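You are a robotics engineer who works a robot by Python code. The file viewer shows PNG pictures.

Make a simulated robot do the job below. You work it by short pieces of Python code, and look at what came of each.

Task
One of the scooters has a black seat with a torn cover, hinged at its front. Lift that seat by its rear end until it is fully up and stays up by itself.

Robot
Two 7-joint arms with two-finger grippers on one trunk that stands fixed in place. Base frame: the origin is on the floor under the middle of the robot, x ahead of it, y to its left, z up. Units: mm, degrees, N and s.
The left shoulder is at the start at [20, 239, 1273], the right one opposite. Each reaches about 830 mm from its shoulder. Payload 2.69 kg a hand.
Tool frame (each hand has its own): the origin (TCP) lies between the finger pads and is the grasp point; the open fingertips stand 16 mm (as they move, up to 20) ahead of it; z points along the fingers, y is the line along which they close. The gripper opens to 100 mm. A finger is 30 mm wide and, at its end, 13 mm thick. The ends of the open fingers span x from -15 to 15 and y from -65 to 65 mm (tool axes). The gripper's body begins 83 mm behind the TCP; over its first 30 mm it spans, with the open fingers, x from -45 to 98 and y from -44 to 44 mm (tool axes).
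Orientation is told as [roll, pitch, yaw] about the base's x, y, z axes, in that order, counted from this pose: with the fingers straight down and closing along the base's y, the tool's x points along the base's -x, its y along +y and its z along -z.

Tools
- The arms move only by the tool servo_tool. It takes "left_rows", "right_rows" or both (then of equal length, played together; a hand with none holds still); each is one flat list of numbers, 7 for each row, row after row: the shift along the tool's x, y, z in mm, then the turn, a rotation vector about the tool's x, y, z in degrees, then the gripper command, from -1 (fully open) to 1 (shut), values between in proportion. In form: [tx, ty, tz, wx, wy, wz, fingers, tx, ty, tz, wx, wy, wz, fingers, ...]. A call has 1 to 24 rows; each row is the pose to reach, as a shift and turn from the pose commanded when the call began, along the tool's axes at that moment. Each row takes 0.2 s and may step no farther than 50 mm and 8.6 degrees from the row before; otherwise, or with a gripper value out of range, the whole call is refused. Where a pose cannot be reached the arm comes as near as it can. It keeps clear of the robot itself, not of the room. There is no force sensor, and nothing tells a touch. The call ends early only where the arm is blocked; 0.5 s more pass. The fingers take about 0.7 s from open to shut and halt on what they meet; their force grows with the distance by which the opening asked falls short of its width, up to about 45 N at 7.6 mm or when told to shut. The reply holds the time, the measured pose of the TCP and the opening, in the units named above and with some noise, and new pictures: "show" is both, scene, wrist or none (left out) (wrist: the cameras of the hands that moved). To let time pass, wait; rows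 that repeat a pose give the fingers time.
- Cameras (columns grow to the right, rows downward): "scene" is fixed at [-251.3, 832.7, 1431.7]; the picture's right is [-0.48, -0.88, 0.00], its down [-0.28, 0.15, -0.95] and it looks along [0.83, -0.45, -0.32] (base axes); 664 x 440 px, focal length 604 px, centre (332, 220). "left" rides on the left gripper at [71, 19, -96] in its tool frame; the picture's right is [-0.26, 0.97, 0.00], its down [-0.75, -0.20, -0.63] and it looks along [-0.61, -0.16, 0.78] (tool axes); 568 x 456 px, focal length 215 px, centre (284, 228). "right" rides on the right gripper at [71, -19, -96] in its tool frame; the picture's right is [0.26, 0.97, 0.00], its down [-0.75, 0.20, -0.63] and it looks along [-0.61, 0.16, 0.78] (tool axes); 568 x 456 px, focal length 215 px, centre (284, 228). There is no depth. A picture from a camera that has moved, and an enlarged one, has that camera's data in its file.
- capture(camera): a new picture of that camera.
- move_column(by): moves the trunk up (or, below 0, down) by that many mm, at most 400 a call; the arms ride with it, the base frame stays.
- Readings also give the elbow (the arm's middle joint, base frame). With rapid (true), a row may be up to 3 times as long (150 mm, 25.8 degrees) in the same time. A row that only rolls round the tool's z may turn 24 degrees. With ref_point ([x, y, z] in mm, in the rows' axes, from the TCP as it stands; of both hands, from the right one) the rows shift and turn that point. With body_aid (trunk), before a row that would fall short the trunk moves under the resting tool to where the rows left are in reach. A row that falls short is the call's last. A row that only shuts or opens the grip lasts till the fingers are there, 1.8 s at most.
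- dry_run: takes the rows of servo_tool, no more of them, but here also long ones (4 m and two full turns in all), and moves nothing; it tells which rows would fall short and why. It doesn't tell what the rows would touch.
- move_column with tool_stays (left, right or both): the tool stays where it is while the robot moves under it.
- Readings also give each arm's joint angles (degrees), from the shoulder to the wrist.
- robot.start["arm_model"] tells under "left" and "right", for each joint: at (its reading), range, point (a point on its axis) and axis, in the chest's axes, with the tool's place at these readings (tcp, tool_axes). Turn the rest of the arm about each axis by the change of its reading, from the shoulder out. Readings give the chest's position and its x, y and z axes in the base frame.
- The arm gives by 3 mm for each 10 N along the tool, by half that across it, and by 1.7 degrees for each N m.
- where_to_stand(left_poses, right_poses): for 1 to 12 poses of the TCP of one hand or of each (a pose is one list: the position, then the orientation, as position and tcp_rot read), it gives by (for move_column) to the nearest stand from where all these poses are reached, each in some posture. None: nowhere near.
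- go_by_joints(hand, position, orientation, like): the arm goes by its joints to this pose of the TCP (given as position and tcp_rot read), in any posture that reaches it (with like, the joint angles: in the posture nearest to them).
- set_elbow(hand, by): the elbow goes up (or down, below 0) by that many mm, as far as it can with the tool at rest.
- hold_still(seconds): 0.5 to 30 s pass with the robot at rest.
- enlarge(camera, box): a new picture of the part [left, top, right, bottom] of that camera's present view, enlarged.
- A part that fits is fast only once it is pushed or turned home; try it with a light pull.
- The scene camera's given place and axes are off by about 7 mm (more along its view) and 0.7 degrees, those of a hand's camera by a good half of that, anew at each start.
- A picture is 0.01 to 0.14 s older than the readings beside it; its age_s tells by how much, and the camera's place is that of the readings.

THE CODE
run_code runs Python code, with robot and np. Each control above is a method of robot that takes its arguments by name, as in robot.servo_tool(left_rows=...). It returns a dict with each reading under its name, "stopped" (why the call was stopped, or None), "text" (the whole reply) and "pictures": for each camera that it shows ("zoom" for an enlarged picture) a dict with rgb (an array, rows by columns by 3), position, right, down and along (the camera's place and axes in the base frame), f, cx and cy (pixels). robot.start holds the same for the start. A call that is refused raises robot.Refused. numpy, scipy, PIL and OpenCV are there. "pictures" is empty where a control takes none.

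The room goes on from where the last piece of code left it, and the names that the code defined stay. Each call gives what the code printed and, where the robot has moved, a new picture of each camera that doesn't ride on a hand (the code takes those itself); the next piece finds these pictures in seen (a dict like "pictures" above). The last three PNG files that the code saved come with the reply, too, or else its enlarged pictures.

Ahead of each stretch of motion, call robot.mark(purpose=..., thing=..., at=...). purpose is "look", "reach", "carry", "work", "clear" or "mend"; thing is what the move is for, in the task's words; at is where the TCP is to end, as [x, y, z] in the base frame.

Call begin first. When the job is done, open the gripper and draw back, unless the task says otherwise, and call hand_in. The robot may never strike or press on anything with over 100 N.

Request:
begin()

```text
The code runs in /workdir/runs/start0.
clock: 0.0
left_position: [291.6, 402.6, 1366.1]
left_tcp_rot: [-0.2, 0.9, 0.1]
left_opening: 100.0
left_joint angles: [171.9, -16.6, -51.4, 105.0, 17.0, -83.4, -53.5]
left_elbow: [82.6, 168.5, 1584.6]
right_position: [430.0, 27.9, 1376.8]
right_tcp_rot: [-0.2, 0.0, -0.1]
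right_opening: 100.3
right_joint angles: [155.4, -11.7, 38.1, 61.2, -7.1, -91.8, 38.8]
right_elbow: [172.3, -156.0, 1545.2]
trunk travel left (down, up): [-500.0, 190.0]
chest position: [22.1, 0.8, 1273.7]
chest axes: [[0.9999, -0.0001, -0.0172], [0.0001, 1.0, 0.0], [0.0172, 0.0, 0.9999]]
at 0 s; pictures: scene
```

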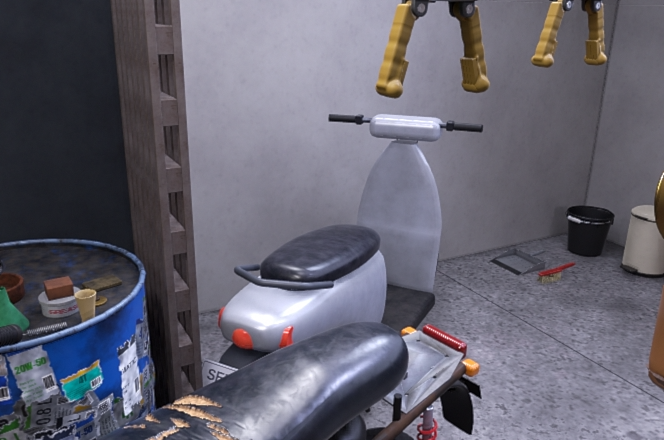

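```python
from PIL import Image
import json
print(robot.start.keys())
print(robot.start["arm_model"])
P={}
for c in ["left","right","scene"]:
    r=robot.capture(camera=c)
    p=r["pictures"][c]
    P[c]=p
    print(c,{k:v for k,v in p.items() if k!='rgb'})
    im=Image.fromarray(p['rgb']); im.resize((im.width*2,im.height*2),Image.LANCZOS).save(f"{c}0.png")
```

```text
dict_keys(['stopped', 'text', 'clock', 'left_position', 'left_tcp_rot', 'left_opening', 'left_joint angles', 'left_elbow', 'right_position', 'right_tcp_rot', 'right_opening', 'right_joint angles', 'right_elbow', 'trunk travel left (down, up)', 'chest position', 'chest axes', 'pictures', 'arm_model'])
{'left': {'at': [171.92, -16.63, -51.44, 104.97, 16.97, -83.44, -53.48], 'range': [[-66.0, 170.0], [-23.0, 147.0], [-147.0, 147.0], [2.0, 144.0], [-164.0, 164.0], [-115.0, 115.0], [-172.0, 172.0]], 'point': [[-1.9, 169.7, 0.4], [-1.9, 238.8, 0.4], [9.6, 211.1, 92.4], [55.4, 168.6, 311.3], [120.2, 242.2, 329.5], [240.4, 403.6, 308.2], [241.4, 403.4, 253.2]], 'axis': [[0.0, -1.0, 0.0], [-0.9923, 0.0, 0.1235], [-0.1183, 0.2862, -0.9508], [-0.754, 0.5972, 0.2736], [-0.5936, -0.7978, 0.1055], [0.8032, -0.5954, 0.0173], [-0.0192, 0.0032, 0.9998]], 'slides': [False, False, False, False, False, False, False], 'tcp': [244.3, 403.0, 103.2], 'tool_axes': [[-0.9998, 0.0005, -0.0192], [0.0005, 1.0, -0.0032], [0.0192, -0.0032, -0.9998]]}, 'right': {'at': [155.4, -11.75, 38.07, 61.16, -7.09, -91.79, 38.85], 'range': [[-66.0, 170.0], [-23.0, 147.0], [-147.0, 147.0], [2.0, 144.0], [-164.0, 164.0], [-115.0, 115.0], [-172.0, 172.0]], 'point': [[-1.9, -169.8, 0.4], [-1.9, -238.9, 0.4], [36.0, -219.2, 87.2], [144.4, -155.4, 276.9], [219.0, -99.0, 311.6], [376.2, 27.8, 322.9], [378.1, 27.7, 267.9]], 'axis': [[0.0, -1.0, 0.0], [0.9163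, 0.0, -0.4005], [0.3922, 0.2035, 0.8971], [-0.6291, 0.7708, 0.1002], [0.777, 0.627, 0.0559], [0.6268, -0.7789, 0.0232], [0.0337, -0.0026, -0.9994]], 'slides': [False, False, False, False, False, False, False], 'tcp': [383.1, 27.3, 118.0], 'tool_axes': [[-0.9994, 0.0, -0.0337], [0.0001, 1.0, -0.0026], [0.0337, -0.0026, -0.9994]]}}
left {'position': array([ 223.2,  422.4, 1463. ]), 'right': array([ 0.2584,  0.966 , -0.0073]), 'down': array([ 0.7601, -0.1987,  0.6187]), 'along': array([ 0.5962, -0.1654, -0.7856]), 'f': 215.0, 'cx': 284.0, 'cy': 228.0, 'age_s': 0.036}
right {'position': array([ 359.7,    8.8, 1472.8]), 'right': array([-0.2575,  0.9663, -0.0029]), 'down': array([0.75  , 0.2017, 0.6299]), 'along': array([ 0.6092,  0.16  , -0.7767]), 'f': 215.0, 'cx': 284.0, 'cy': 228.0, 'age_s': 0.02}
scene {'position': array([-251.3,  832.7, 1431.7]), 'right': array([-0.4759, -0.8795,  0.    ]), 'down': array([-0.2844,  0.1539, -0.9463]), 'along': array([ 0.8323, -0.4503, -0.3233]), 'f': 604.4, 'cx': 332.0, 'cy': 220.0, 'age_s': 0.102}
at 0 s; pictures: left0.png, right0.png, scene0.png
```

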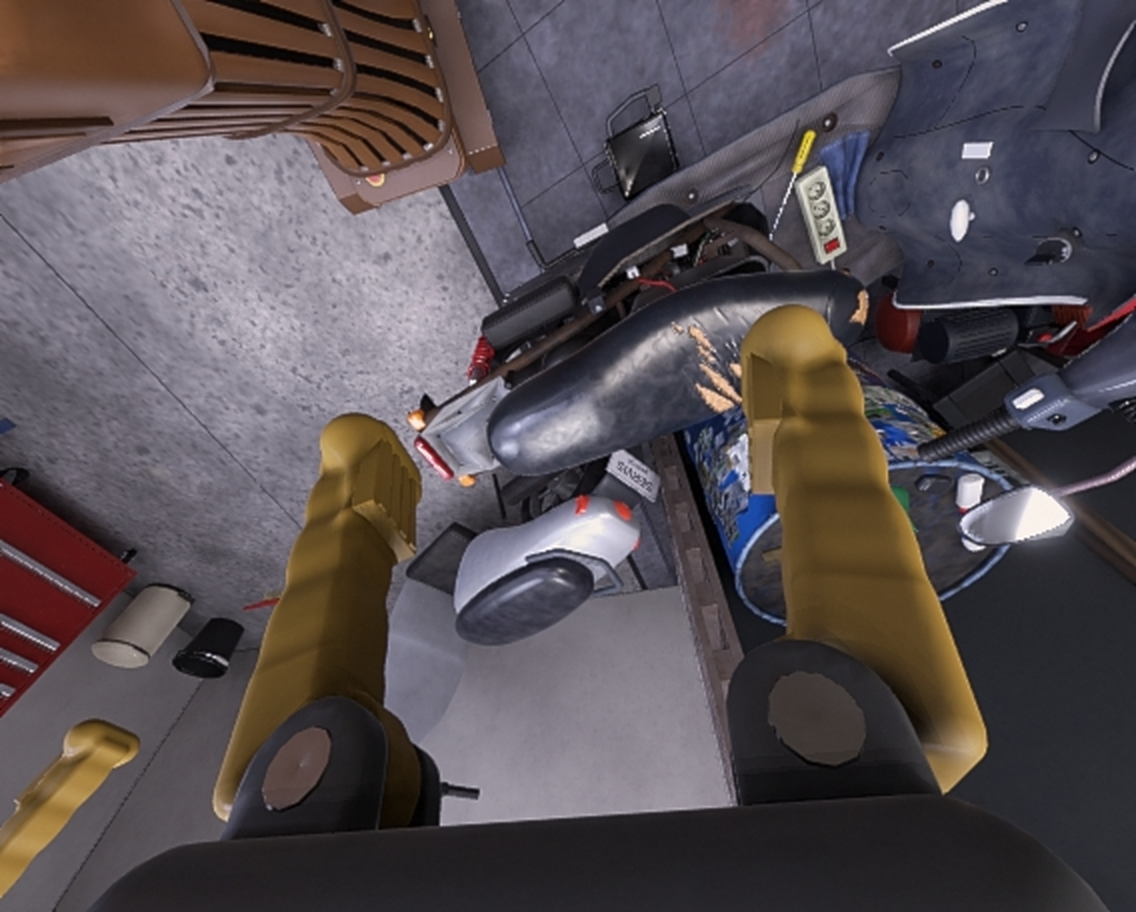

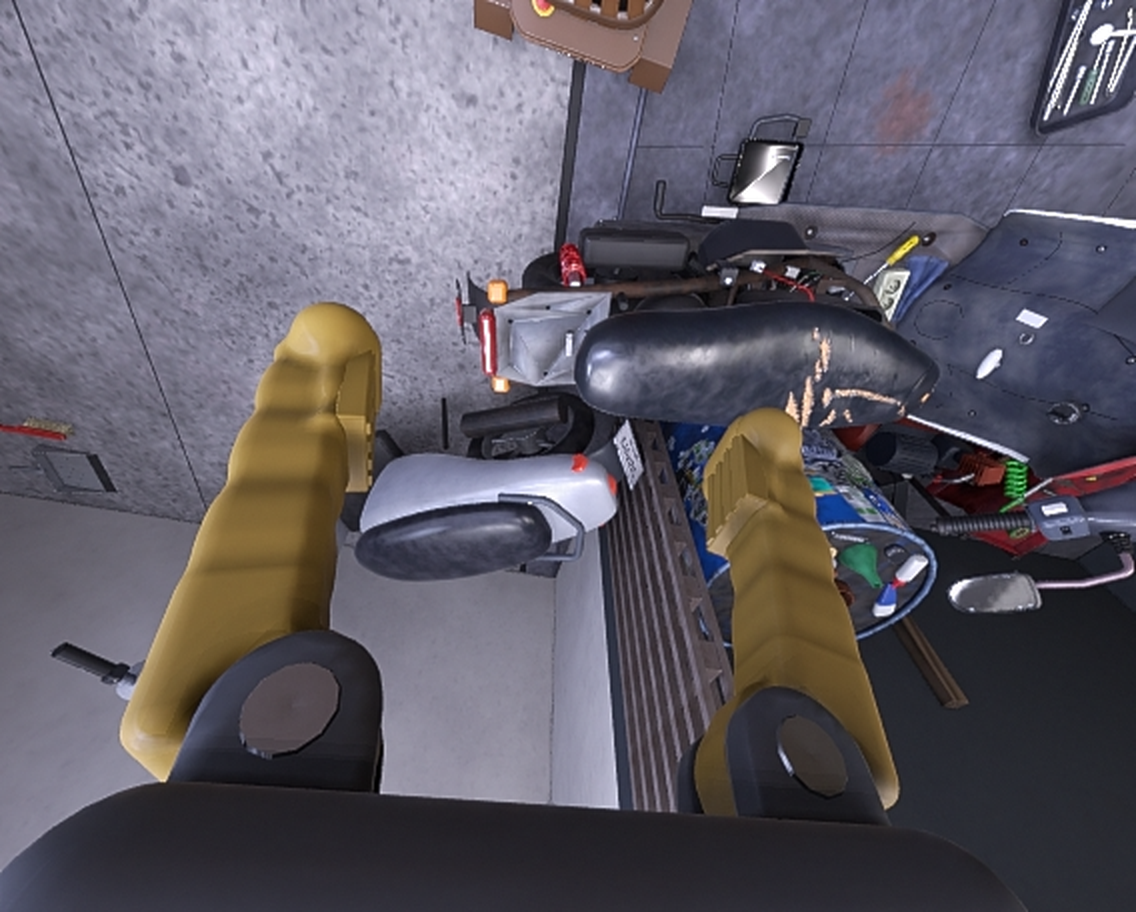

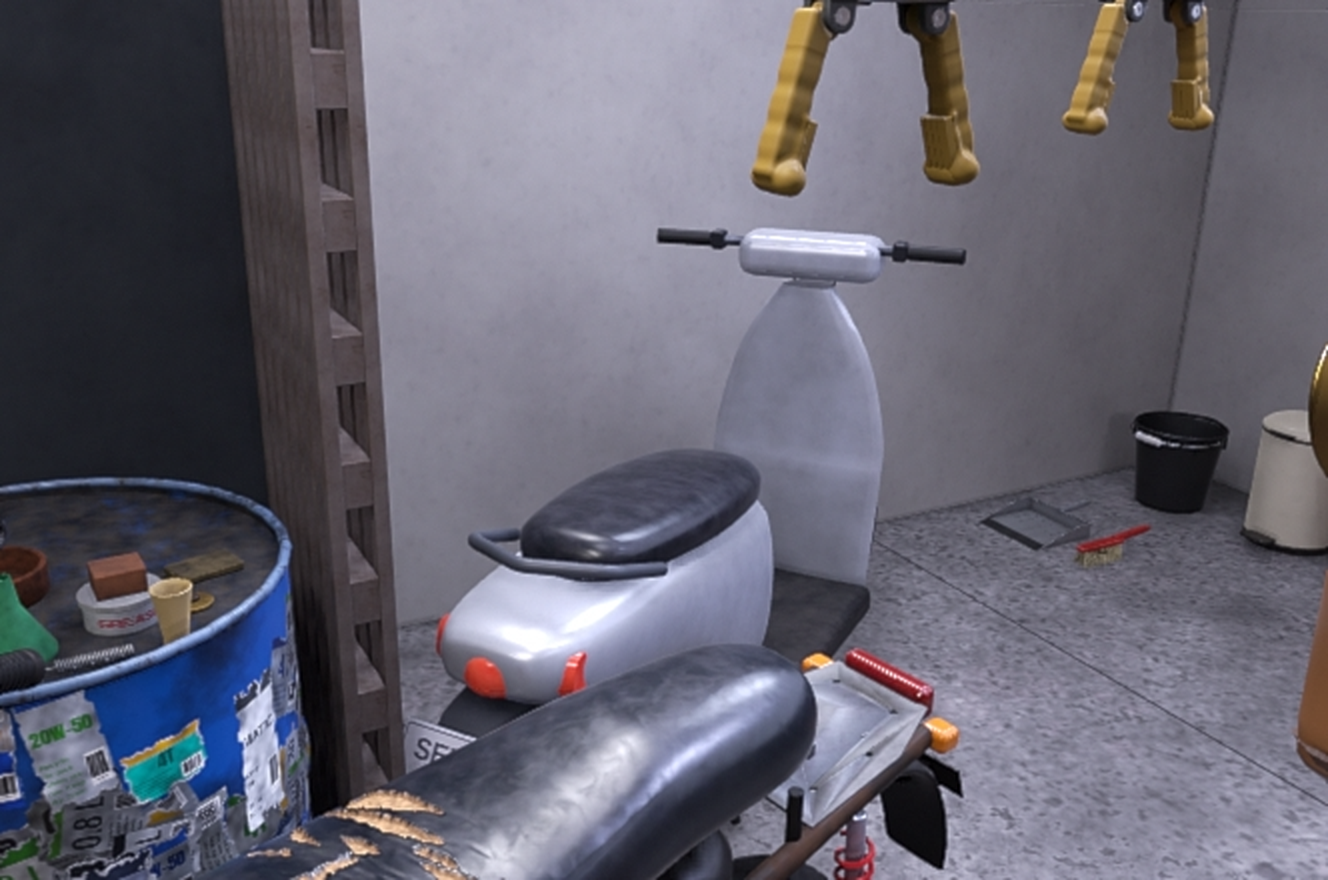

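```python
Z={}
def zoom(c,box,name):
    r=robot.enlarge(camera=c,box=box)
    p=r["pictures"]["zoom"]
    Z[name]=p
    print(name,p['rgb'].shape,{k:v for k,v in p.items() if k!='rgb'})
    Image.fromarray(p['rgb']).save(name+".png")
    return p
zoom("scene",[280,290,500,440],"s1")
zoom("left",[195,130,345,260],"l1")
zoom("right",[220,110,370,230],"r1")
```

```text
s1 (440, 664, 3) {'position': array([-251.3,  832.7, 1431.7]), 'right': array([-0.4759, -0.8795,  0.    ]), 'down': array([-0.2844,  0.1539, -0.9463]), 'along': array([ 0.8323, -0.4503, -0.3233]), 'f': 1773.0, 'cx': 161.9, 'cy': -205.3, 'age_s': 0.102}
l1 (456, 568, 3) {'position': array([ 223.2,  422.4, 1463. ]), 'right': array([ 0.2584,  0.966 , -0.0073]), 'down': array([ 0.7601, -0.1987,  0.6187]), 'along': array([ 0.5962, -0.1654, -0.7856]), 'f': 754.0, 'cx': 333.1, 'cy': 343.8, 'age_s': 0.036}
r1 (456, 568, 3) {'position': array([ 359.7,    8.8, 1472.8]), 'right': array([-0.2575,  0.9663, -0.0029]), 'down': array([0.75  , 0.2017, 0.6299]), 'along': array([ 0.6092,  0.16  , -0.7767]), 'f': 813.9, 'cx': 242.3, 'cy': 447.6, 'age_s': 0.02}
at 0 s; pictures: s1.png, l1.png, r1.png
```

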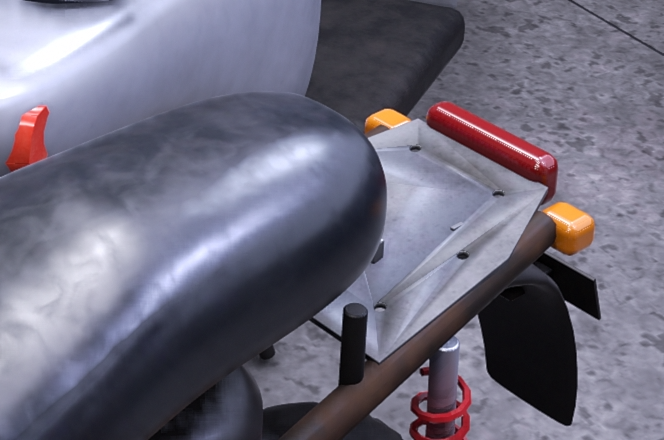

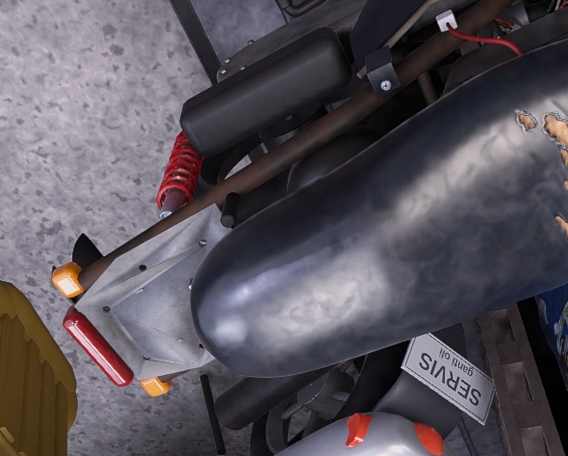

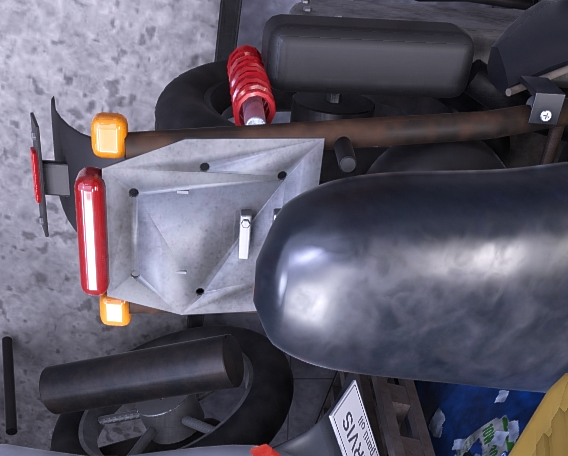

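```python
def ray(p,u,v):
    d=np.array(p['along'])+np.array(p['right'])*(u-p['cx'])/p['f']+np.array(p['down'])*(v-p['cy'])/p['f']
    return np.array(p['position'],float),d/np.linalg.norm(d)
def tri(*obs):
    A=np.zeros((3,3));b=np.zeros(3);rs=[]
    for p,u,v in obs:
        o,d=ray(p,u,v);M=np.eye(3)-np.outer(d,d);A+=M;b+=M@o;rs.append((o,M))
    x=np.linalg.solve(A,b)
    return x.round(1),[round(float(np.linalg.norm(M@(x-o))),1) for o,M in rs]
def proj(p,X):
    d=np.array(X,float)-p['position']
    z=d@p['along']
    return np.array([p['cx']+p['f']*(d@p['right'])/z,p['cy']+p['f']*(d@p['down'])/z])
s1,l1,r1=Z['s1'],Z['l1'],Z['r1']
print('near indicator',tri((s1,570,224),(l1,67,280),(r1,109,135)))
print('far indicator',tri((s1,386,122),(l1,154,385),(r1,115,311)))
print('post top',tri((s1,355,309),(l1,228,221),(r1,347,164)))
print('hole1',tri((s1,381,306),(l1,203,242),(r1,282,175)))
print('hole2',tri((s1,462,255),(l1,142,267),(r1,205,167)))
print('hole3',tri((s1,498,193),(l1,107,308),(r1,134,192)))
print('hole4',tri((s1,415,148),(l1,147,357),(r1,135,273)))
zoom("left",[330,100,470,230],"l2")
zoom("right",[360,110,500,240],"r2")
zoom("scene",[80,320,300,440],"s2")
```

```text
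near indicator (array([658.6, -47. , 651.1]), [17.0, 9.5, 7.6])
far indicator (array([854.1,  -8.9, 653. ]), [19.2, 10.7, 8.6])
post top (array([619.8, 187.6, 671.2]), [16.6, 7.7, 9.0])
hole1 (array([660.7, 134.2, 630.8]), [16.7, 8.1, 8.7])
hole2 (array([667.1,  52.9, 647.4]), [17.6, 9.5, 8.2])
hole3 (array([705.9, -11.7, 662.3]), [17.4, 8.7, 8.8])
hole4 (array([796.5,   4.9, 661. ]), [17.0, 8.6, 8.6])
l2 (456, 568, 3) {'position': array([ 223.2,  422.4, 1463. ]), 'right': array([ 0.2584,  0.966 , -0.0073]), 'down': array([ 0.7601, -0.1987,  0.6187]), 'along': array([ 0.5962, -0.1654, -0.7856]), 'f': 754.0, 'cx': -122.9, 'cy': 449.0, 'age_s': 0.036}
r2 (456, 568, 3) {'position': array([ 359.7,    8.8, 1472.8]), 'right': array([-0.2575,  0.9663, -0.0029]), 'down': array([0.75  , 0.2017, 0.6299]), 'along': array([ 0.6092,  0.16  , -0.7767]), 'f': 754.0, 'cx': -228.1, 'cy': 413.9, 'age_s': 0.02}
s2 (440, 664, 3) {'position': array([-251.3,  832.7, 1431.7]), 'right': array([-0.4759, -0.8795,  0.    ]), 'down': array([-0.2844,  0.1539, -0.9463]), 'along': array([ 0.8323, -0.4503, -0.3233]), 'f': 1824.3, 'cx': 760.6, 'cy': -224.0, 'age_s': 0.102}
at 0 s; pictures: l2.png, r2.png, s2.png
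```

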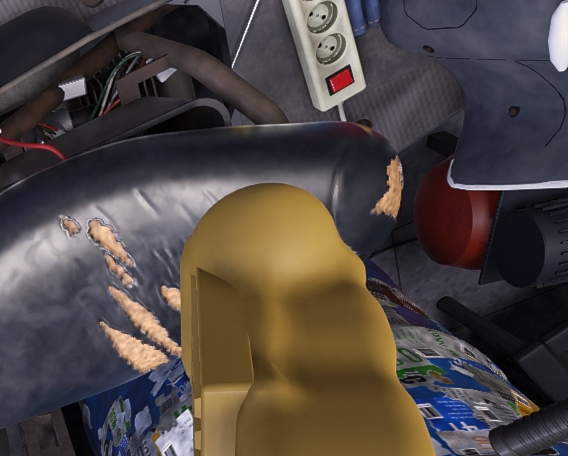

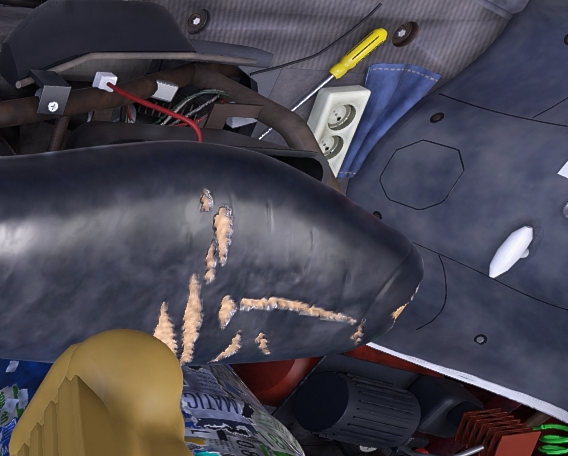

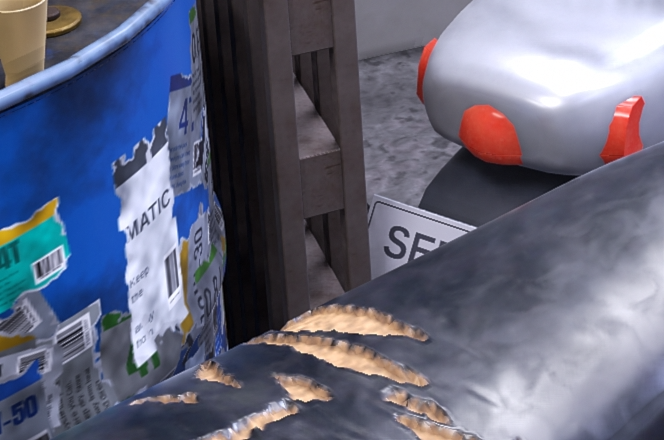

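```python
from scipy.optimize import least_squares
from scipy.spatial.transform import Rotation as Rot
l2,r2,s2=Z['l2'],Z['r2'],Z['s2']
def base_uv(p,u,v): return np.array([(u-p['cx'])/p['f'],(v-p['cy'])/p['f']])
obs={
'nind':[('scene',s1,570,224),('left',l1,67,280),('right',r1,109,135)],
'post':[('scene',s1,355,309),('left',l1,228,221),('right',r1,347,164)],
'h1':[('scene',s1,381,306),('left',l1,203,242),('right',r1,282,175)],
'h2':[('scene',s1,462,255),('left',l1,142,267),('right',r1,205,167)],
'h3':[('scene',s1,498,193),('left',l1,107,308),('right',r1,134,192)],
'h4':[('scene',s1,415,148),('left',l1,147,357),('right',r1,135,273)],
't1':[('scene',s2,430,338),('left',l2,100,323),('right',r2,164,301)],
't2':[('scene',s2,429,383),('left',l2,110,287),('right',r2,195,274)],
't3':[('scene',s2,415,403),('left',l2,120,270),('right',r2,210,263)],
't4':[('left',l2,69,226),('right',r2,206,200)],
'bolt':[('left',l1,385,85),('right',r1,546,116)],
'conn':[('left',l1,447,20),('right',r2,105,80)],
'redlamp':[('scene',s2,490,135),('left',l1,429,438)],
'sdtip':[('left',P['left'],810/2,133/2),('right',P['right'],917/2,238/2)],
'label':[('left',P['left'],976/2,150/2),('right',P['right'],1031/2,318/2)],
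'estop':[('left',P['left'],376/2,180/2),('right',P['right'],543/2,8/2)],
}
for k,o in obs.items(): print(k,tri(*[(p,u,v) for c,p,u,v in o]))
zoom("scene",[360,0,620,110],"s3")
zoom("left",[230,220,350,330],"l3")
zoom("right",[170,200,330,300],"r3")
```

```text
nind (array([658.6, -47. , 651.1]), [17.0, 9.5, 7.6])
post (array([619.8, 187.6, 671.2]), [16.6, 7.7, 9.0])
h1 (array([660.7, 134.2, 630.8]), [16.7, 8.1, 8.7])
h2 (array([667.1,  52.9, 647.4]), [17.6, 9.5, 8.2])
h3 (array([705.9, -11.7, 662.3]), [17.4, 8.7, 8.8])
h4 (array([796.5,   4.9, 661. ]), [17.0, 8.6, 8.6])
t1 (array([673.8, 551.7, 734.2]), [13.1, 5.2, 8.0])
t2 (array([634.7, 565.8, 732.6]), [12.9, 5.6, 7.3])
t3 (array([620.5, 577.6, 730.2]), [15.3, 6.3, 9.1])
t4 (array([556.5, 528.5, 719.5]), [1.5, 1.5])
bolt (array([542.2, 394.8, 561.8]), [0.3, 0.3])
conn (array([516.4, 484.9, 462.1]), [0.5, 0.5])
redlamp (array([1126.9,  349. ,  591.5]), [14.0, 14.0])
sdtip (array([381.9, 914.7, 291.6]), [0.7, 0.7])
label (array([ 447.7, 1092.1,  536.9]), [1.2, 1.2])
estop (array([216.7, -87.5, 180.1]), [1.2, 1.2])
s3 (440, 664, 3) {'position': array([-251.3,  832.7, 1431.7]), 'right': array([-0.4759, -0.8795,  0.    ]), 'down': array([-0.2844,  0.1539, -0.9463]), 'along': array([ 0.8323, -0.4503, -0.3233]), 'f': 1543.7, 'cx': -71.5, 'cy': 561.8, 'age_s': 0.102}
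l3 (456, 568, 3) {'position': array([ 223.2,  422.4, 1463. ]), 'right': array([ 0.2584,  0.966 , -0.0073]), 'down': array([ 0.7601, -0.1987,  0.6187]), 'along': array([ 0.5962, -0.1654, -0.7856]), 'f': 891.1, 'cx': 259.1, 'cy': 33.2, 'age_s': 0.036}
r3 (456, 568, 3) {'position': array([ 359.7,    8.8, 1472.8]), 'right': array([-0.2575,  0.9663, -0.0029]), 'down': array([0.75  , 0.2017, 0.6299]), 'along': array([ 0.6092,  0.16  , -0.7767]), 'f': 763.1, 'cx': 404.7, 'cy': 149.9, 'age_s': 0.02}
at 0 s; pictures: s3.png, l3.png, r3.png
```

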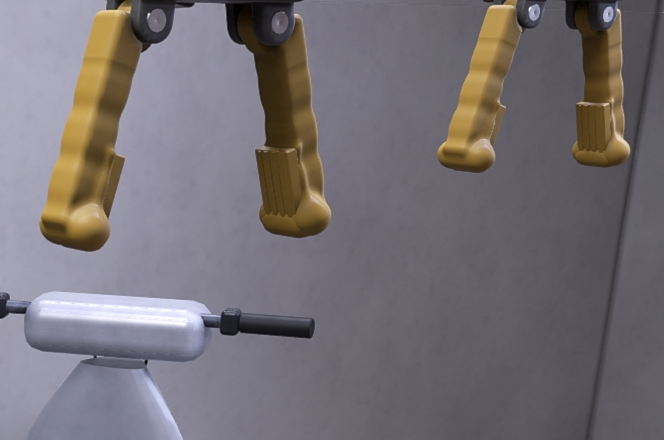

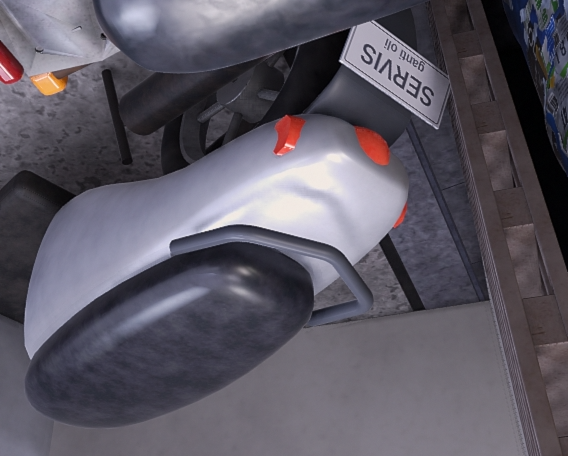

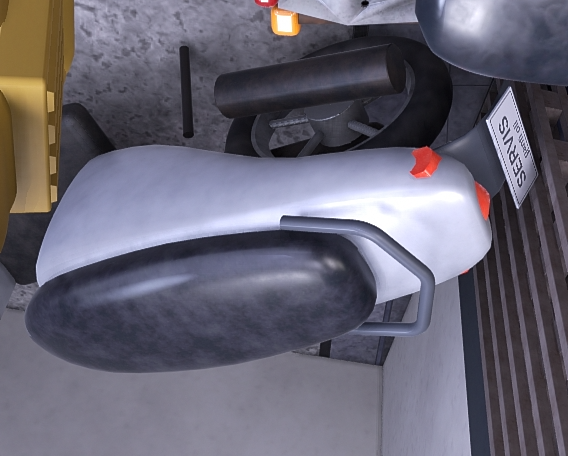

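```python
s3,l3,r3=Z['s3'],Z['l3'],Z['r3']
obs['plateA']=[('left',l3,372,21),('right',r3,511,87)]
obs['plateB']=[('left',l3,340,61),('right',r3,486,119),('scene',s2,373,195)]
obs['plateC']=[('left',l3,438,129),('right',r3,518,209)]
obs['rail']=[('left',l3,171,249),('right',r3,280,222),('scene',P['scene'],666/2,570/2)]
print(tri((l3,171,249),(r3,280,222)))
for k in ['plateA','plateB','plateC','rail']: print(k,tri(*[(p,u,v) for c,p,u,v in obs[k]]))
del obs['redlamp']; obs['plateB']=obs['plateB'][:2]
known=[((291.6,402.6+57.5,1366.1-5),s3,75,228),((291.6,402.6-57.5,1366.1-5),s3,295,216),((430,27.9+57.5,1376.8-5),s3,466,156),((430,27.9-57.5,1376.8-5),s3,601,151)]
for X,p,u,v in known: print(proj(p,X),u,v)
cams=['scene','left','right']
keys=list(obs)
X0=np.array([tri(*[(p,u,v) for c,p,u,v in obs[k]])[0] for k in keys])
def corr(p,d):
    R=Rot.from_rotvec(np.radians(d[3:])).as_matrix()
    q=dict(p); q['position']=p['position']+d[:3]
    for a in ['right','down','along']: q[a]=R@p[a]
    return q
def res(x):
    D=dict(zip(cams,x[:18].reshape(3,6)));X=x[18:].reshape(-1,3);r=[]
    for k,Xi in zip(keys,X):
        for c,p,u,v in obs[k]:
            q=corr(p,D[c]); r+=list((proj(q,Xi)-[u,v])/p['f']/0.002)
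    for Xk,p,u,v in known:
        q=corr(p,D['scene']); r+=list((proj(q,Xk)-[u,v])/p['f']/0.004)
    r+=list(D['scene']/[5,5,5,.5,.5,.5])+list(D['left']/[2.5,2.5,2.5,.3,.3,.3])+list(D['right']/[2.5,2.5,2.5,.3,.3,.3])
    return np.array(r)
sol=least_squares(res,np.r_[np.zeros(18),X0.ravel()],loss='soft_l1')
D=dict(zip(cams,sol.x[:18].reshape(3,6)))
print({k:v.round(2) for k,v in D.items()},sol.cost)
XX=dict(zip(keys,sol.x[18:].reshape(-1,3)))
for k in keys: print(k,XX[k].round(1),tri(*[(corr(p,D[c]),u,v) for c,p,u,v in obs[k]])[1])
```

```text
(array([1175.9,   32.6,  662.1]), [0.5, 0.5])
plateA (array([1019.9,  366.6,  422.3]), [10.8, 10.8])
plateB (array([1068.8,  369.9,  515.8]), [66.4, 64.1, 129.7])
plateC (array([1194.1,  432.1,  505.5]), [0.8, 0.8])
rail (array([1189.5,   35.7,  656.5]), [8.8, 5.8, 14.1])
[ 95.09861384 213.55186237] 75 228
[307.56833457 200.1743185 ] 295 216
[485.51686663 140.15174302] 466 156
[616.1089859  134.52303657] 601 151
{'scene': array([-1.92, -0.92,  5.02, -0.78,  0.54, -0.35]), 'left': array([ 1.05, -0.4 , -0.54, -0.03, -0.26,  0.02]), 'right': array([ 0.65,  1.49,  1.69,  0.39, -0.07,  0.01])} 14.361071020056041
nind [648.5 -44.4 668.4] [0.3, 0.5, 0.7]
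post [611.4 186.  685.7] [1.0, 0.3, 1.1]
h1 [651.4 133.4 646.6] [0.5, 0.7, 0.5]
h2 [657.   53.5 664.1] [0.9, 0.9, 0.1]
h3 [695.  -10.  678.6] [0.8, 0.8, 0.8]
h4 [783.2   6.8 678.5] [0.7, 0.5, 0.8]
t1 [665.8 545.3 746.9] [0.7, 0.8, 0.4]
t2 [627.6 559.3 745.1] [0.8, 0.5, 0.7]
t3 [613.7 570.9 741.7] [1.7, 0.8, 1.0]
t4 [553.8 525.6 738. ] [0.7, 0.7]
bolt [540.2 394.8 583.6] [0.6, 0.6]
conn [514.4 482.5 489.3] [0.2, 0.2]
sdtip [382.5 895.3 336.1] [0.0, 0.0]
label [ 445.2 1065.7  573.9] [0.5, 0.5]
estop [223.3 -74.8 214.6] [0.6, 0.6]
plateA [1015.8  370.   445.7] [10.3, 10.3]
plateB [1015.4  318.9  526.9] [0.7, 0.7]
plateC [1178.4  431.4  530.5] [1.3, 1.3]
rail [1163.1   38.9  679.2] [1.1, 1.3, 2.3]
at 0 s; pictures: none, as the robot has not moved
```

```python
import cv2
cs={n:corr(Z[n],D[c]) for n,c in [('s1','scene'),('s2','scene'),('l1','left'),('l2','left'),('r1','right'),('r2','right')]}
CP={c:corr(P[c],D[c]) for c in cams}
def tob(n,pts,c):
    p=Z[n];b=P[c]
    return [((u-p['cx'])/p['f']*b['f']+b['cx'],(v-p['cy'])/p['f']*b['f']+b['cy']) for u,v in pts]
sil={}
sil['scene']=tob('s2',[(-150,530),(55,438),(130,397),(200,363),(270,332),(345,293),(475,229),(580,176)],'scene')+tob('s1',[(50,156),(130,124),(200,101),(235,94),(265,92),(300,96),(335,110),(360,131),(378,158),(386,190),(386,220),(379,250),(361,278),(330,303),(290,334),(245,364),(150,438),(-100,640),(-600,900)],'scene')
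sil['left']=tob('l1',[(568,40),(520,56),(470,81),(420,113),(370,151),(320,180),(270,206),(232,230),(205,256),(193,280),(191,305),(197,335),(212,358),(235,373),(270,378),(320,369),(370,352),(430,331),(500,308),(568,284)],'left')+tob('l2',[(160,365),(280,320),(365,257),(390,232),(402,200),(400,160),(380,132),(350,123),(290,124),(220,128),(150,136),(90,150)],'left')
sil['right']=tob('r1',[(568,163),(500,168),(420,171),(360,175),(320,184),(290,200),(270,225),(258,255),(254,290),(260,320),(276,346),(305,363),(350,373),(420,380),(500,387),(550,390)],'right')+tob('r2',[(185,365),(260,363),(320,356),(360,346),(395,324),(415,295),(424,268),(415,246),(380,221),(335,190),(290,164),(245,147),(200,141),(140,141),(70,147)],'right')
O=np.array([739.1,-1.6,0]);LAT=np.array([0.982,0.187,0]);LAT/=np.linalg.norm(LAT);FW=np.array([-LAT[1],LAT[0],0]);UP=np.array([0,0,1.])
def S(f,l,z): return O+FW*f+LAT*l+UP*z
def toS(X): X=np.array(X)-O; return np.array([X@FW,X@LAT,X@UP]).round(1)
for k in keys: print(k,toS(XX[k]))
f_,l_,z_=np.meshgrid(np.arange(50,950,4.),np.arange(-200,201,4.),np.arange(560,900,4.),indexing='ij')
G=O+f_[...,None]*FW+l_[...,None]*LAT+z_[...,None]*UP
inside=np.ones(f_.shape,bool)
for c in cams:
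    m=np.zeros((4000,4000),np.uint8)
    cv2.fillPoly(m,[(np.array(sil[c])*4+400).astype(np.int32)],1)
    p=CP[c];d=G-p['position'];zz=d@p['along']
    u=((p['cx']+p['f']*(d@p['right'])/zz)*4+400).astype(int).clip(0,3999);v=((p['cy']+p['f']*(d@p['down'])/zz)*4+400).astype(int).clip(0,3999)
    inside&=m[v,u]>0
sym=inside&inside[:,::-1,:]
import matplotlib; matplotlib.use('Agg'); import matplotlib.pyplot as plt
fig,ax=plt.subplots(3,1,figsize=(11,13))
ax[0].imshow((inside.any(1)*1+sym.any(1)).T,origin='lower',extent=[48,948,558,898]);ax[0].grid()
ax[1].imshow((inside.any(2)*1+sym.any(2)).T,origin='lower',extent=[48,948,-202,202]);ax[1].grid()
ax[2].imshow(np.hstack([(inside[i]*1+sym[i]).T for i in [25,35,50,100]]),origin='lower',extent=[0,1616,558,898]);ax[2].grid()
plt.tight_layout();plt.savefig('hull.png')
```

```text
nind [-25.1 -97.  668.4]
post [208.1 -90.3 685.7]
h1 [149.1 -60.9 646.6]
h2 [ 69.5 -70.4 664.1]
h3 [  0.  -44.9 678.6]
h4 [  0.   44.9 678.5]
t1 [551.   30.3 746.9]
t2 [571.8  -4.6 745.1]
t3 [585.9 -16.1 741.7]
t4 [552.6 -83.4 738. ]
bolt [ 426.6 -121.3  583.6]
conn [ 517.6 -130.2  489.3]
sdtip [ 947.8 -182.6  336.1]
label [1103.5  -89.1  573.9]
estop [  24.6 -520.4  214.6]
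plateA [313.2 341.4 445.7]
plateB [263.2 331.3 526.9]
plateC [343.2 512.6 530.5]
rail [-39.5 424.1 679.2]
Traceback (most recent call last):
  File "code6", line 26, in <module>
    import matplotlib; matplotlib.use('Agg'); import matplotlib.pyplot as plt
    ^^^^^^^^^^^^^^^^^
ModuleNotFoundError: No module named 'matplotlib'
at 0 s; pictures: none, as the robot has not moved
```

```python
def panel(A,x0,y0,sc=4,step=4):
    im=np.array([[30,30,30],[90,90,160],[230,220,120]],np.uint8)[A.T[::-1]]
    im=cv2.resize(im,None,fx=sc,fy=sc,interpolation=cv2.INTER_NEAREST)
    H=im.shape[0]
    for x in range(int(np.ceil(x0/50)*50),int(x0+A.shape[0]*step),50):
        px=int((x-x0)/step*sc+sc/2);cv2.line(im,(px,0),(px,H),(120,120,120),1);cv2.putText(im,str(x),(px+2,H-4),0,0.35,(255,255,255),1)
    for y in range(int(np.ceil(y0/50)*50),int(y0+A.shape[1]*step),50):
        py=H-int((y-y0)/step*sc+sc/2);cv2.line(im,(0,py),(im.shape[1],py),(120,120,120),1);cv2.putText(im,str(y),(2,py-2),0,0.35,(255,255,255),1)
    return im
a=panel(inside.any(1)*1+sym.any(1),50,560);b=panel(inside.any(2)*1+sym.any(2),50,-200)
c1=np.hstack([panel(inside[i]*1+sym[i],-200,560) for i in [35,45]]);c2=np.hstack([panel(inside[i]*1+sym[i],-200,560) for i in [60,110]])
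W=a.shape[1]
pad=lambda im:np.pad(im,((0,4),(0,W-im.shape[1]),(0,0)))
Image.fromarray(np.vstack([pad(a),pad(b),pad(c1),pad(c2)])).save('hull.png')
```

```text
at 0 s; pictures: hull.png
```

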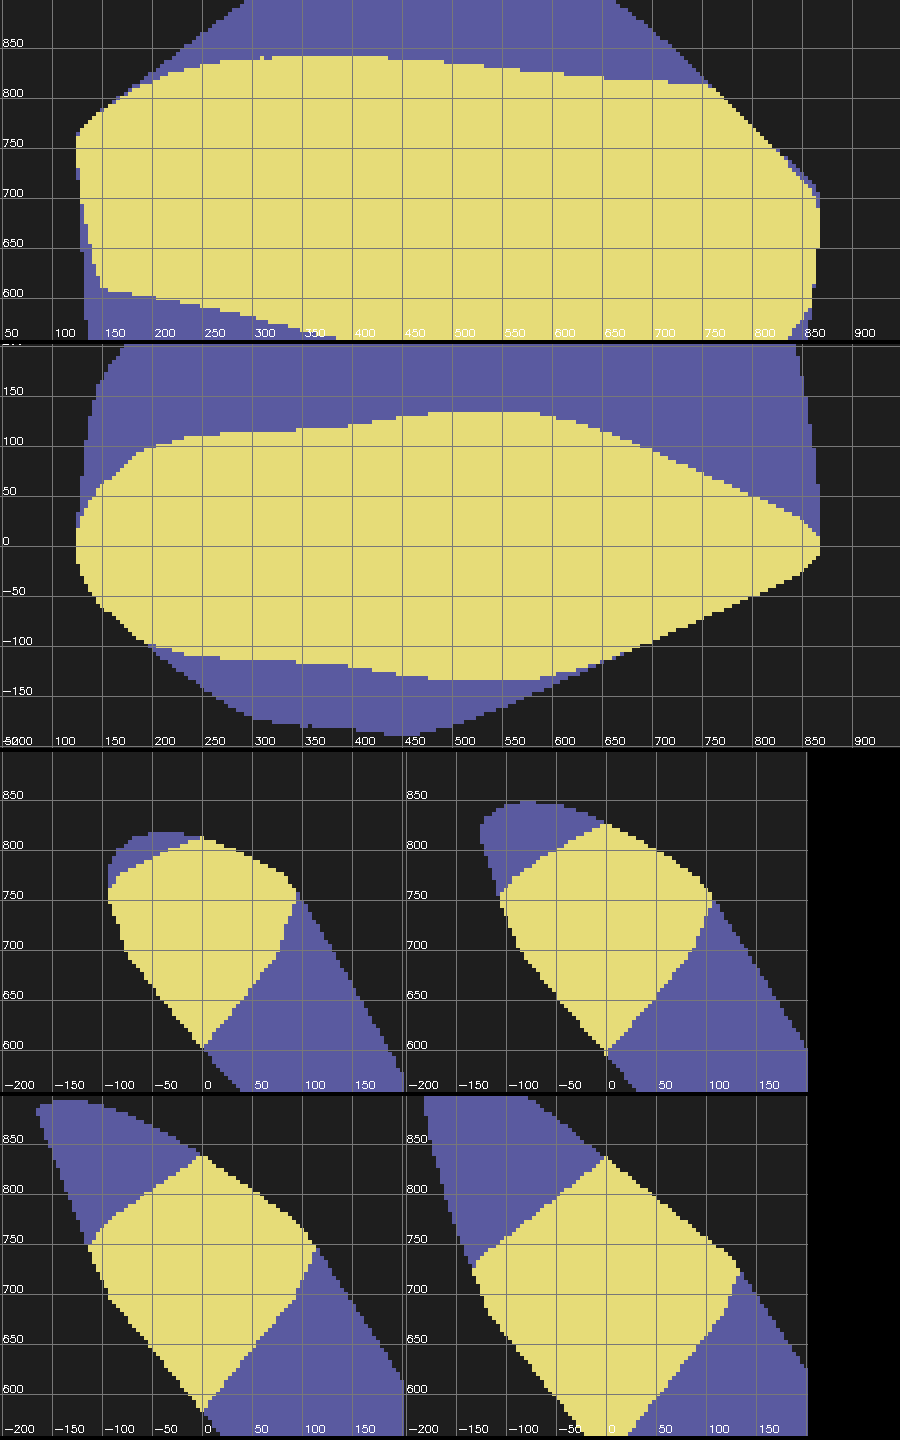

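```python
for n,a,b in [('grip end',(920,452),(933,525)),('mirror',(1015,517),(993,593)),('switch',(1030,402),(1057,512)),('hook',(961,218),(990,362)),('key',(1055,250),(1066,412)),('shield corner',(890,50),(1005,212)),('shield far',(893,302),(909,417))]:
    X,e=tri((CP['left'],a[0]/2,a[1]/2),(CP['right'],b[0]/2,b[1]/2));print(n,X,toS(X),e)
X,e=tri((cs['l2'],398,157),(cs['r2'],417,290));print('nose tear',toS(X),e)
X,e=tri((cs['l2'],366,124),(cs['r2'],378,215));print('nose knob',toS(X),e)
AM=robot.start['arm_model']['left']
q0=np.array(AM['at']);PT=np.array(AM['point']);AX=np.array(AM['axis']);AX/=np.linalg.norm(AX,axis=1)[:,None];RNG=np.array(AM['range'])
T0=np.array(AM['tcp']);R0=np.array(AM['tool_axes']).T
def fk(q,chest,CR=np.eye(3)):
    R=np.eye(3);t=np.zeros(3);pts=[]
    for i in range(7):
        pts.append(R@PT[i]+t)
        Ri=Rot.from_rotvec(AX[i]*np.radians(q[i]-q0[i])).as_matrix()
        t=t+R@(PT[i]-Ri@PT[i]);R=R@Ri
    return CR@(R@T0+t)+chest,CR@R@R0,np.array(pts)@CR.T+chest
CH=np.array(robot.start['chest position']);CR=np.array(robot.start['chest axes']).T
print(fk(q0,CH,CR))
print(np.linalg.norm(PT[3]-PT[1]),np.linalg.norm(PT[5]-PT[3]),np.linalg.norm(T0-PT[5]))
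RD=np.diag([-1.,1,-1])
def rpy2R(r): return Rot.from_euler('xyz',r,degrees=True).as_matrix()@RD
def R2rpy(R): return Rot.from_matrix(R@RD).as_euler('xyz',degrees=True)
print(rpy2R(robot.start['left_tcp_rot']))
print(toS([20,239,1273]))
```

```text
grip end [785.7 859.1 912.1] [836.8 206.8 912.1] [3.1, 3.1]
mirror [ 812.1  910.3 1040.4] [ 882.1  242.3 1040.4] [0.5, 0.5]
switch [648.  907.6 994.1] [910.2  80.6 994.1] [1.5, 1.5]
hook [ 552.  1072.5  571.5] [1090.1   17.1  571.5] [0.4, 0.4]
key [ 557.  1066.2  777. ] [1083.    20.9  777. ] [0.5, 0.5]
shield corner [ 285.8 1003.3  390. ] [1072.  -257.3  390. ] [0.8, 0.8]
shield far [710.6 996.8 564.9] [986.1 158.8 564.9] [19.4, 19.4]
nose tear [869.1  14.2 699.1] [6.0, 6.0]
nose knob [878.6  -5.7 593.7] [18.0, 18.0]
(array([ 268.19091,  403.77557, 1372.68772]), array([[-1.00003021e+00,  5.44910000e-04,  2.00120000e-03],
       [ 5.99980000e-04,  9.99999950e-01, -3.20192000e-03],
       [-2.00152000e-03, -3.20828000e-03, -1.00003026e+00]]), array([[  20.22404,  170.50019, 1274.13264],
       [  20.23095,  239.60019, 1274.13264],
       [  33.30943,  211.89904, 1365.92564],
       [  82.86568,  169.39446, 1584.01599],
       [ 147.9796 ,  242.98798, 1601.09961],
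       [ 267.81736,  404.37596, 1577.7343 ],
       [ 267.87124,  404.17586, 1522.7226 ]]))
323.83659459671946 299.0979939752188 205.037972092976
[[-0.99987511 -0.00180015 -0.01570111]
 [-0.00174511  0.99999229 -0.00351806]
 [ 0.01570732 -0.00349022 -0.99987054]]
[ 370.9 -661.4 1273. ]
at 0 s; pictures: none, as the robot has not moved
```

```python
zoom("left",[428,150,568,290],"l4")
zoom("right",[428,200,568,330],"r4")
zoom("left",[418,0,568,160],"l5")
```

```text
l4 (456, 568, 3) {'position': array([ 223.2,  422.4, 1463. ]), 'right': array([ 0.2584,  0.966 , -0.0073]), 'down': array([ 0.7601, -0.1987,  0.6187]), 'along': array([ 0.5962, -0.1654, -0.7856]), 'f': 700.1, 'cx': -357.0, 'cy': 254.1, 'age_s': 0.036}
r4 (456, 568, 3) {'position': array([ 359.7,    8.8, 1472.8]), 'right': array([-0.2575,  0.9663, -0.0029]), 'down': array([0.75  , 0.2017, 0.6299]), 'along': array([ 0.6092,  0.16  , -0.7767]), 'f': 754.0, 'cx': -428.2, 'cy': 98.2, 'age_s': 0.02}
l5 (456, 568, 3) {'position': array([ 223.2,  422.4, 1463. ]), 'right': array([ 0.2584,  0.966 , -0.0073]), 'down': array([ 0.7601, -0.1987,  0.6187]), 'along': array([ 0.5962, -0.1654, -0.7856]), 'f': 612.6, 'cx': -241.4, 'cy': 649.8, 'age_s': 0.036}
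at 0 s; pictures: l4.png, r4.png, l5.png
```

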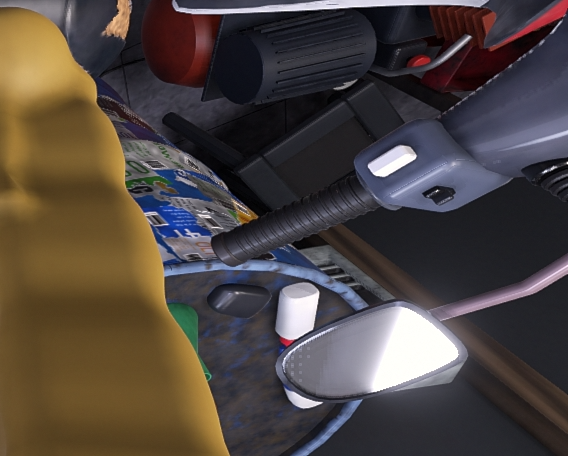

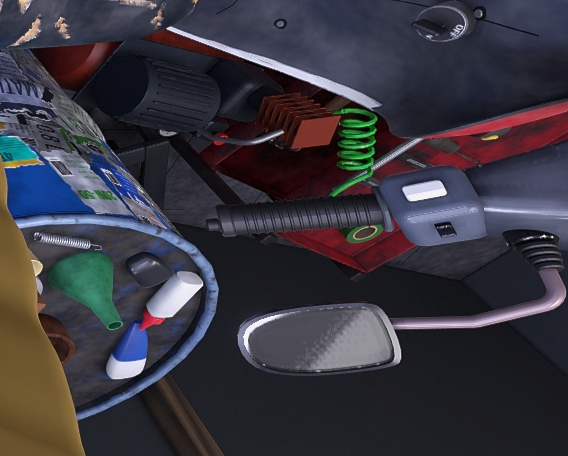

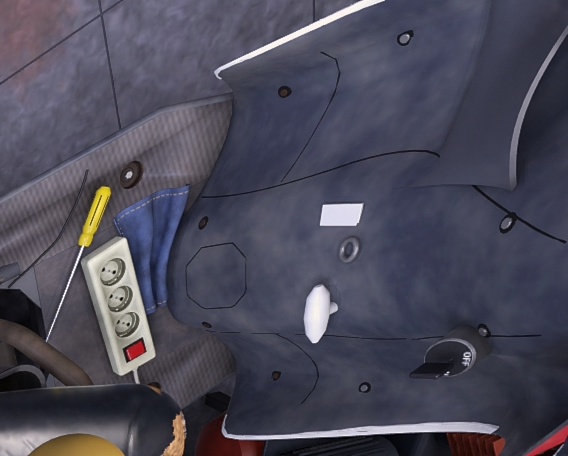

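```python
l4,l5,r4=corr(Z['l4'],D['left']),corr(Z['l5'],D['left']),corr(Z['r4'],D['right'])
for n,pa,a,pb,b in [('white btn',l4,(392,160),r4,(423,191)),('black btn',l4,(440,194),r4,(445,230)),('grip end',l4,(218,250),r4,(213,222)),('mirror tip',l4,(278,365),r4,(239,340)),('mirror stalk',l4,(432,315),r4,(394,323)),('stalk bend',l4,(520,288),r4,(478,320)),('bolt',l5,(484,330),r4,(480,13)),('bolt2',l5,(364,387),r4,(280,23)),('bottle',l4,(298,290),r4,(193,278)),('stone',l4,(238,297),r4,(148,268))]:
    X,e=tri((pa,*a),(pb,*b));print(n,X,toS(X),e)
zoom("right",[420,90,568,230],"r5")
```

```text
white btn [649.6 912.9 984.6] [915.1  83.2 984.6] [1.4, 1.4]
black btn [ 668.9  931.8 1011.7] [ 930.1  105.6 1011.7] [1.5, 1.5]
grip end [786.9 859.6 914.9] [837.1 208.1 914.9] [3.2, 3.2]
mirror tip [ 848.4  865.1 1019.1] [ 831.   269.5 1019.1] [6.9, 6.9]
mirror stalk [ 754.6  923.9 1056.3] [ 906.3  188.4 1056.3] [1.7, 1.7]
stalk bend [ 712.4  948.  1077.1] [ 937.8  151.4 1077.1] [1.4, 1.4]
bolt [ 535.9 1081.7  783.2] [1102.2    3.   783.2] [1.1, 1.1]
bolt2 [ 686.1 1182.8  544.3] [1173.4  169.5  544.3] [1.2, 1.2]
bottle [ 926.5 1002.4  861.2] [951.2 371.9 861.2] [2.2, 2.2]
stone [936.9 951.2 847.4] [899.  372.5 847.4] [2.1, 2.1]
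r5 (456, 568, 3) {'position': array([ 359.7,    8.8, 1472.8]), 'right': array([-0.2575,  0.9663, -0.0029]), 'down': array([0.75  , 0.2017, 0.6299]), 'along': array([ 0.6092,  0.16  , -0.7767]), 'f': 700.1, 'cx': -357.0, 'cy': 449.5, 'age_s': 0.02}
at 0 s; pictures: r5.png
```

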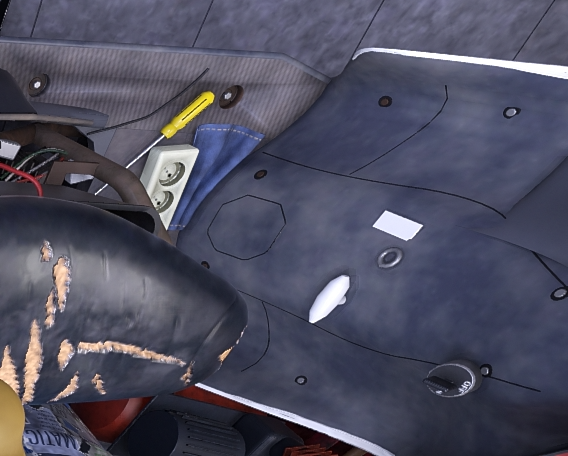

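```python
r5=corr(Z['r5'],D['right'])
for n,a,b in [('A near',(284,91),(385,101)),('B near',(405,37),(511,112)),('B far',(364,387),(301,380)),('C near',(203,222),(261,174)),('C far',(207,325),(205,265)),('D near',(507,222),(560,293)),('D far',(484,330),(486,370)),('ring',(349,249),(390,258)),('oct',(216,276),(247,227)),('floor bolt',(131,174),(231,96)),('nose tear',(180,415),(238,339)),('red sw',(136,350),(150,228))]:
    X,e=tri((l5,*a),(r5,*b));print(n,X,toS(X),e)
zoom("left",[380,120,450,180],"l6")
zoom("right",[410,130,480,220],"r6")
```

```text
A near [ 325.  1072.8  416.7] [1132.9 -205.8  416.7] [0.4, 0.4]
B near [ 299.  1105.3  545.6] [1169.7 -225.3  545.6] [0.5, 0.5]
B far [ 685.6 1181.7  545.8] [1172.4  168.8  545.8] [1.5, 1.5]
C near [ 454.  1020.   378.3] [1056.9  -89.   378.3] [0.8, 0.8]
C far [ 601.2 1051.4  374.8] [1060.2   61.5  374.8] [0.2, 0.2]
D near [ 439.5 1063.1  781.7] [1102.   -95.1  781.7] [0.8, 0.8]
D far [ 536.  1082.1  782.6] [1102.6    3.2  782.6] [0.8, 0.8]
ring [ 480.2 1069.1  598.6] [1100.2  -54.   598.6] [1.1, 1.1]
oct [ 522.5 1031.1  412.8] [1055.   -19.6  412.8] [1.3, 1.3]
floor bolt [376.5 942.  315.3] [ 994.8 -179.7  315.3] [0.2, 0.2]
nose tear [595.6 854.7 698. ] [868.   19.2 698. ] [7.9, 7.9]
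red sw [589.9 933.1 376.3] [946.1  28.3 376.3] [21.4, 21.4]
l6 (456, 568, 3) {'position': array([ 223.2,  422.4, 1463. ]), 'right': array([ 0.2584,  0.966 , -0.0073]), 'down': array([ 0.7601, -0.1987,  0.6187]), 'along': array([ 0.5962, -0.1654, -0.7856]), 'f': 1633.6, 'cx': -711.6, 'cy': 820.8, 'age_s': 0.036}
r6 (456, 568, 3) {'position': array([ 359.7,    8.8, 1472.8]), 'right': array([-0.2575,  0.9663, -0.0029]), 'down': array([0.75  , 0.2017, 0.6299]), 'along': array([ 0.6092,  0.16  , -0.7767]), 'f': 1089.1, 'cx': -531.7, 'cy': 496.5, 'age_s': 0.02}
at 0 s; pictures: l6.png, r6.png
```

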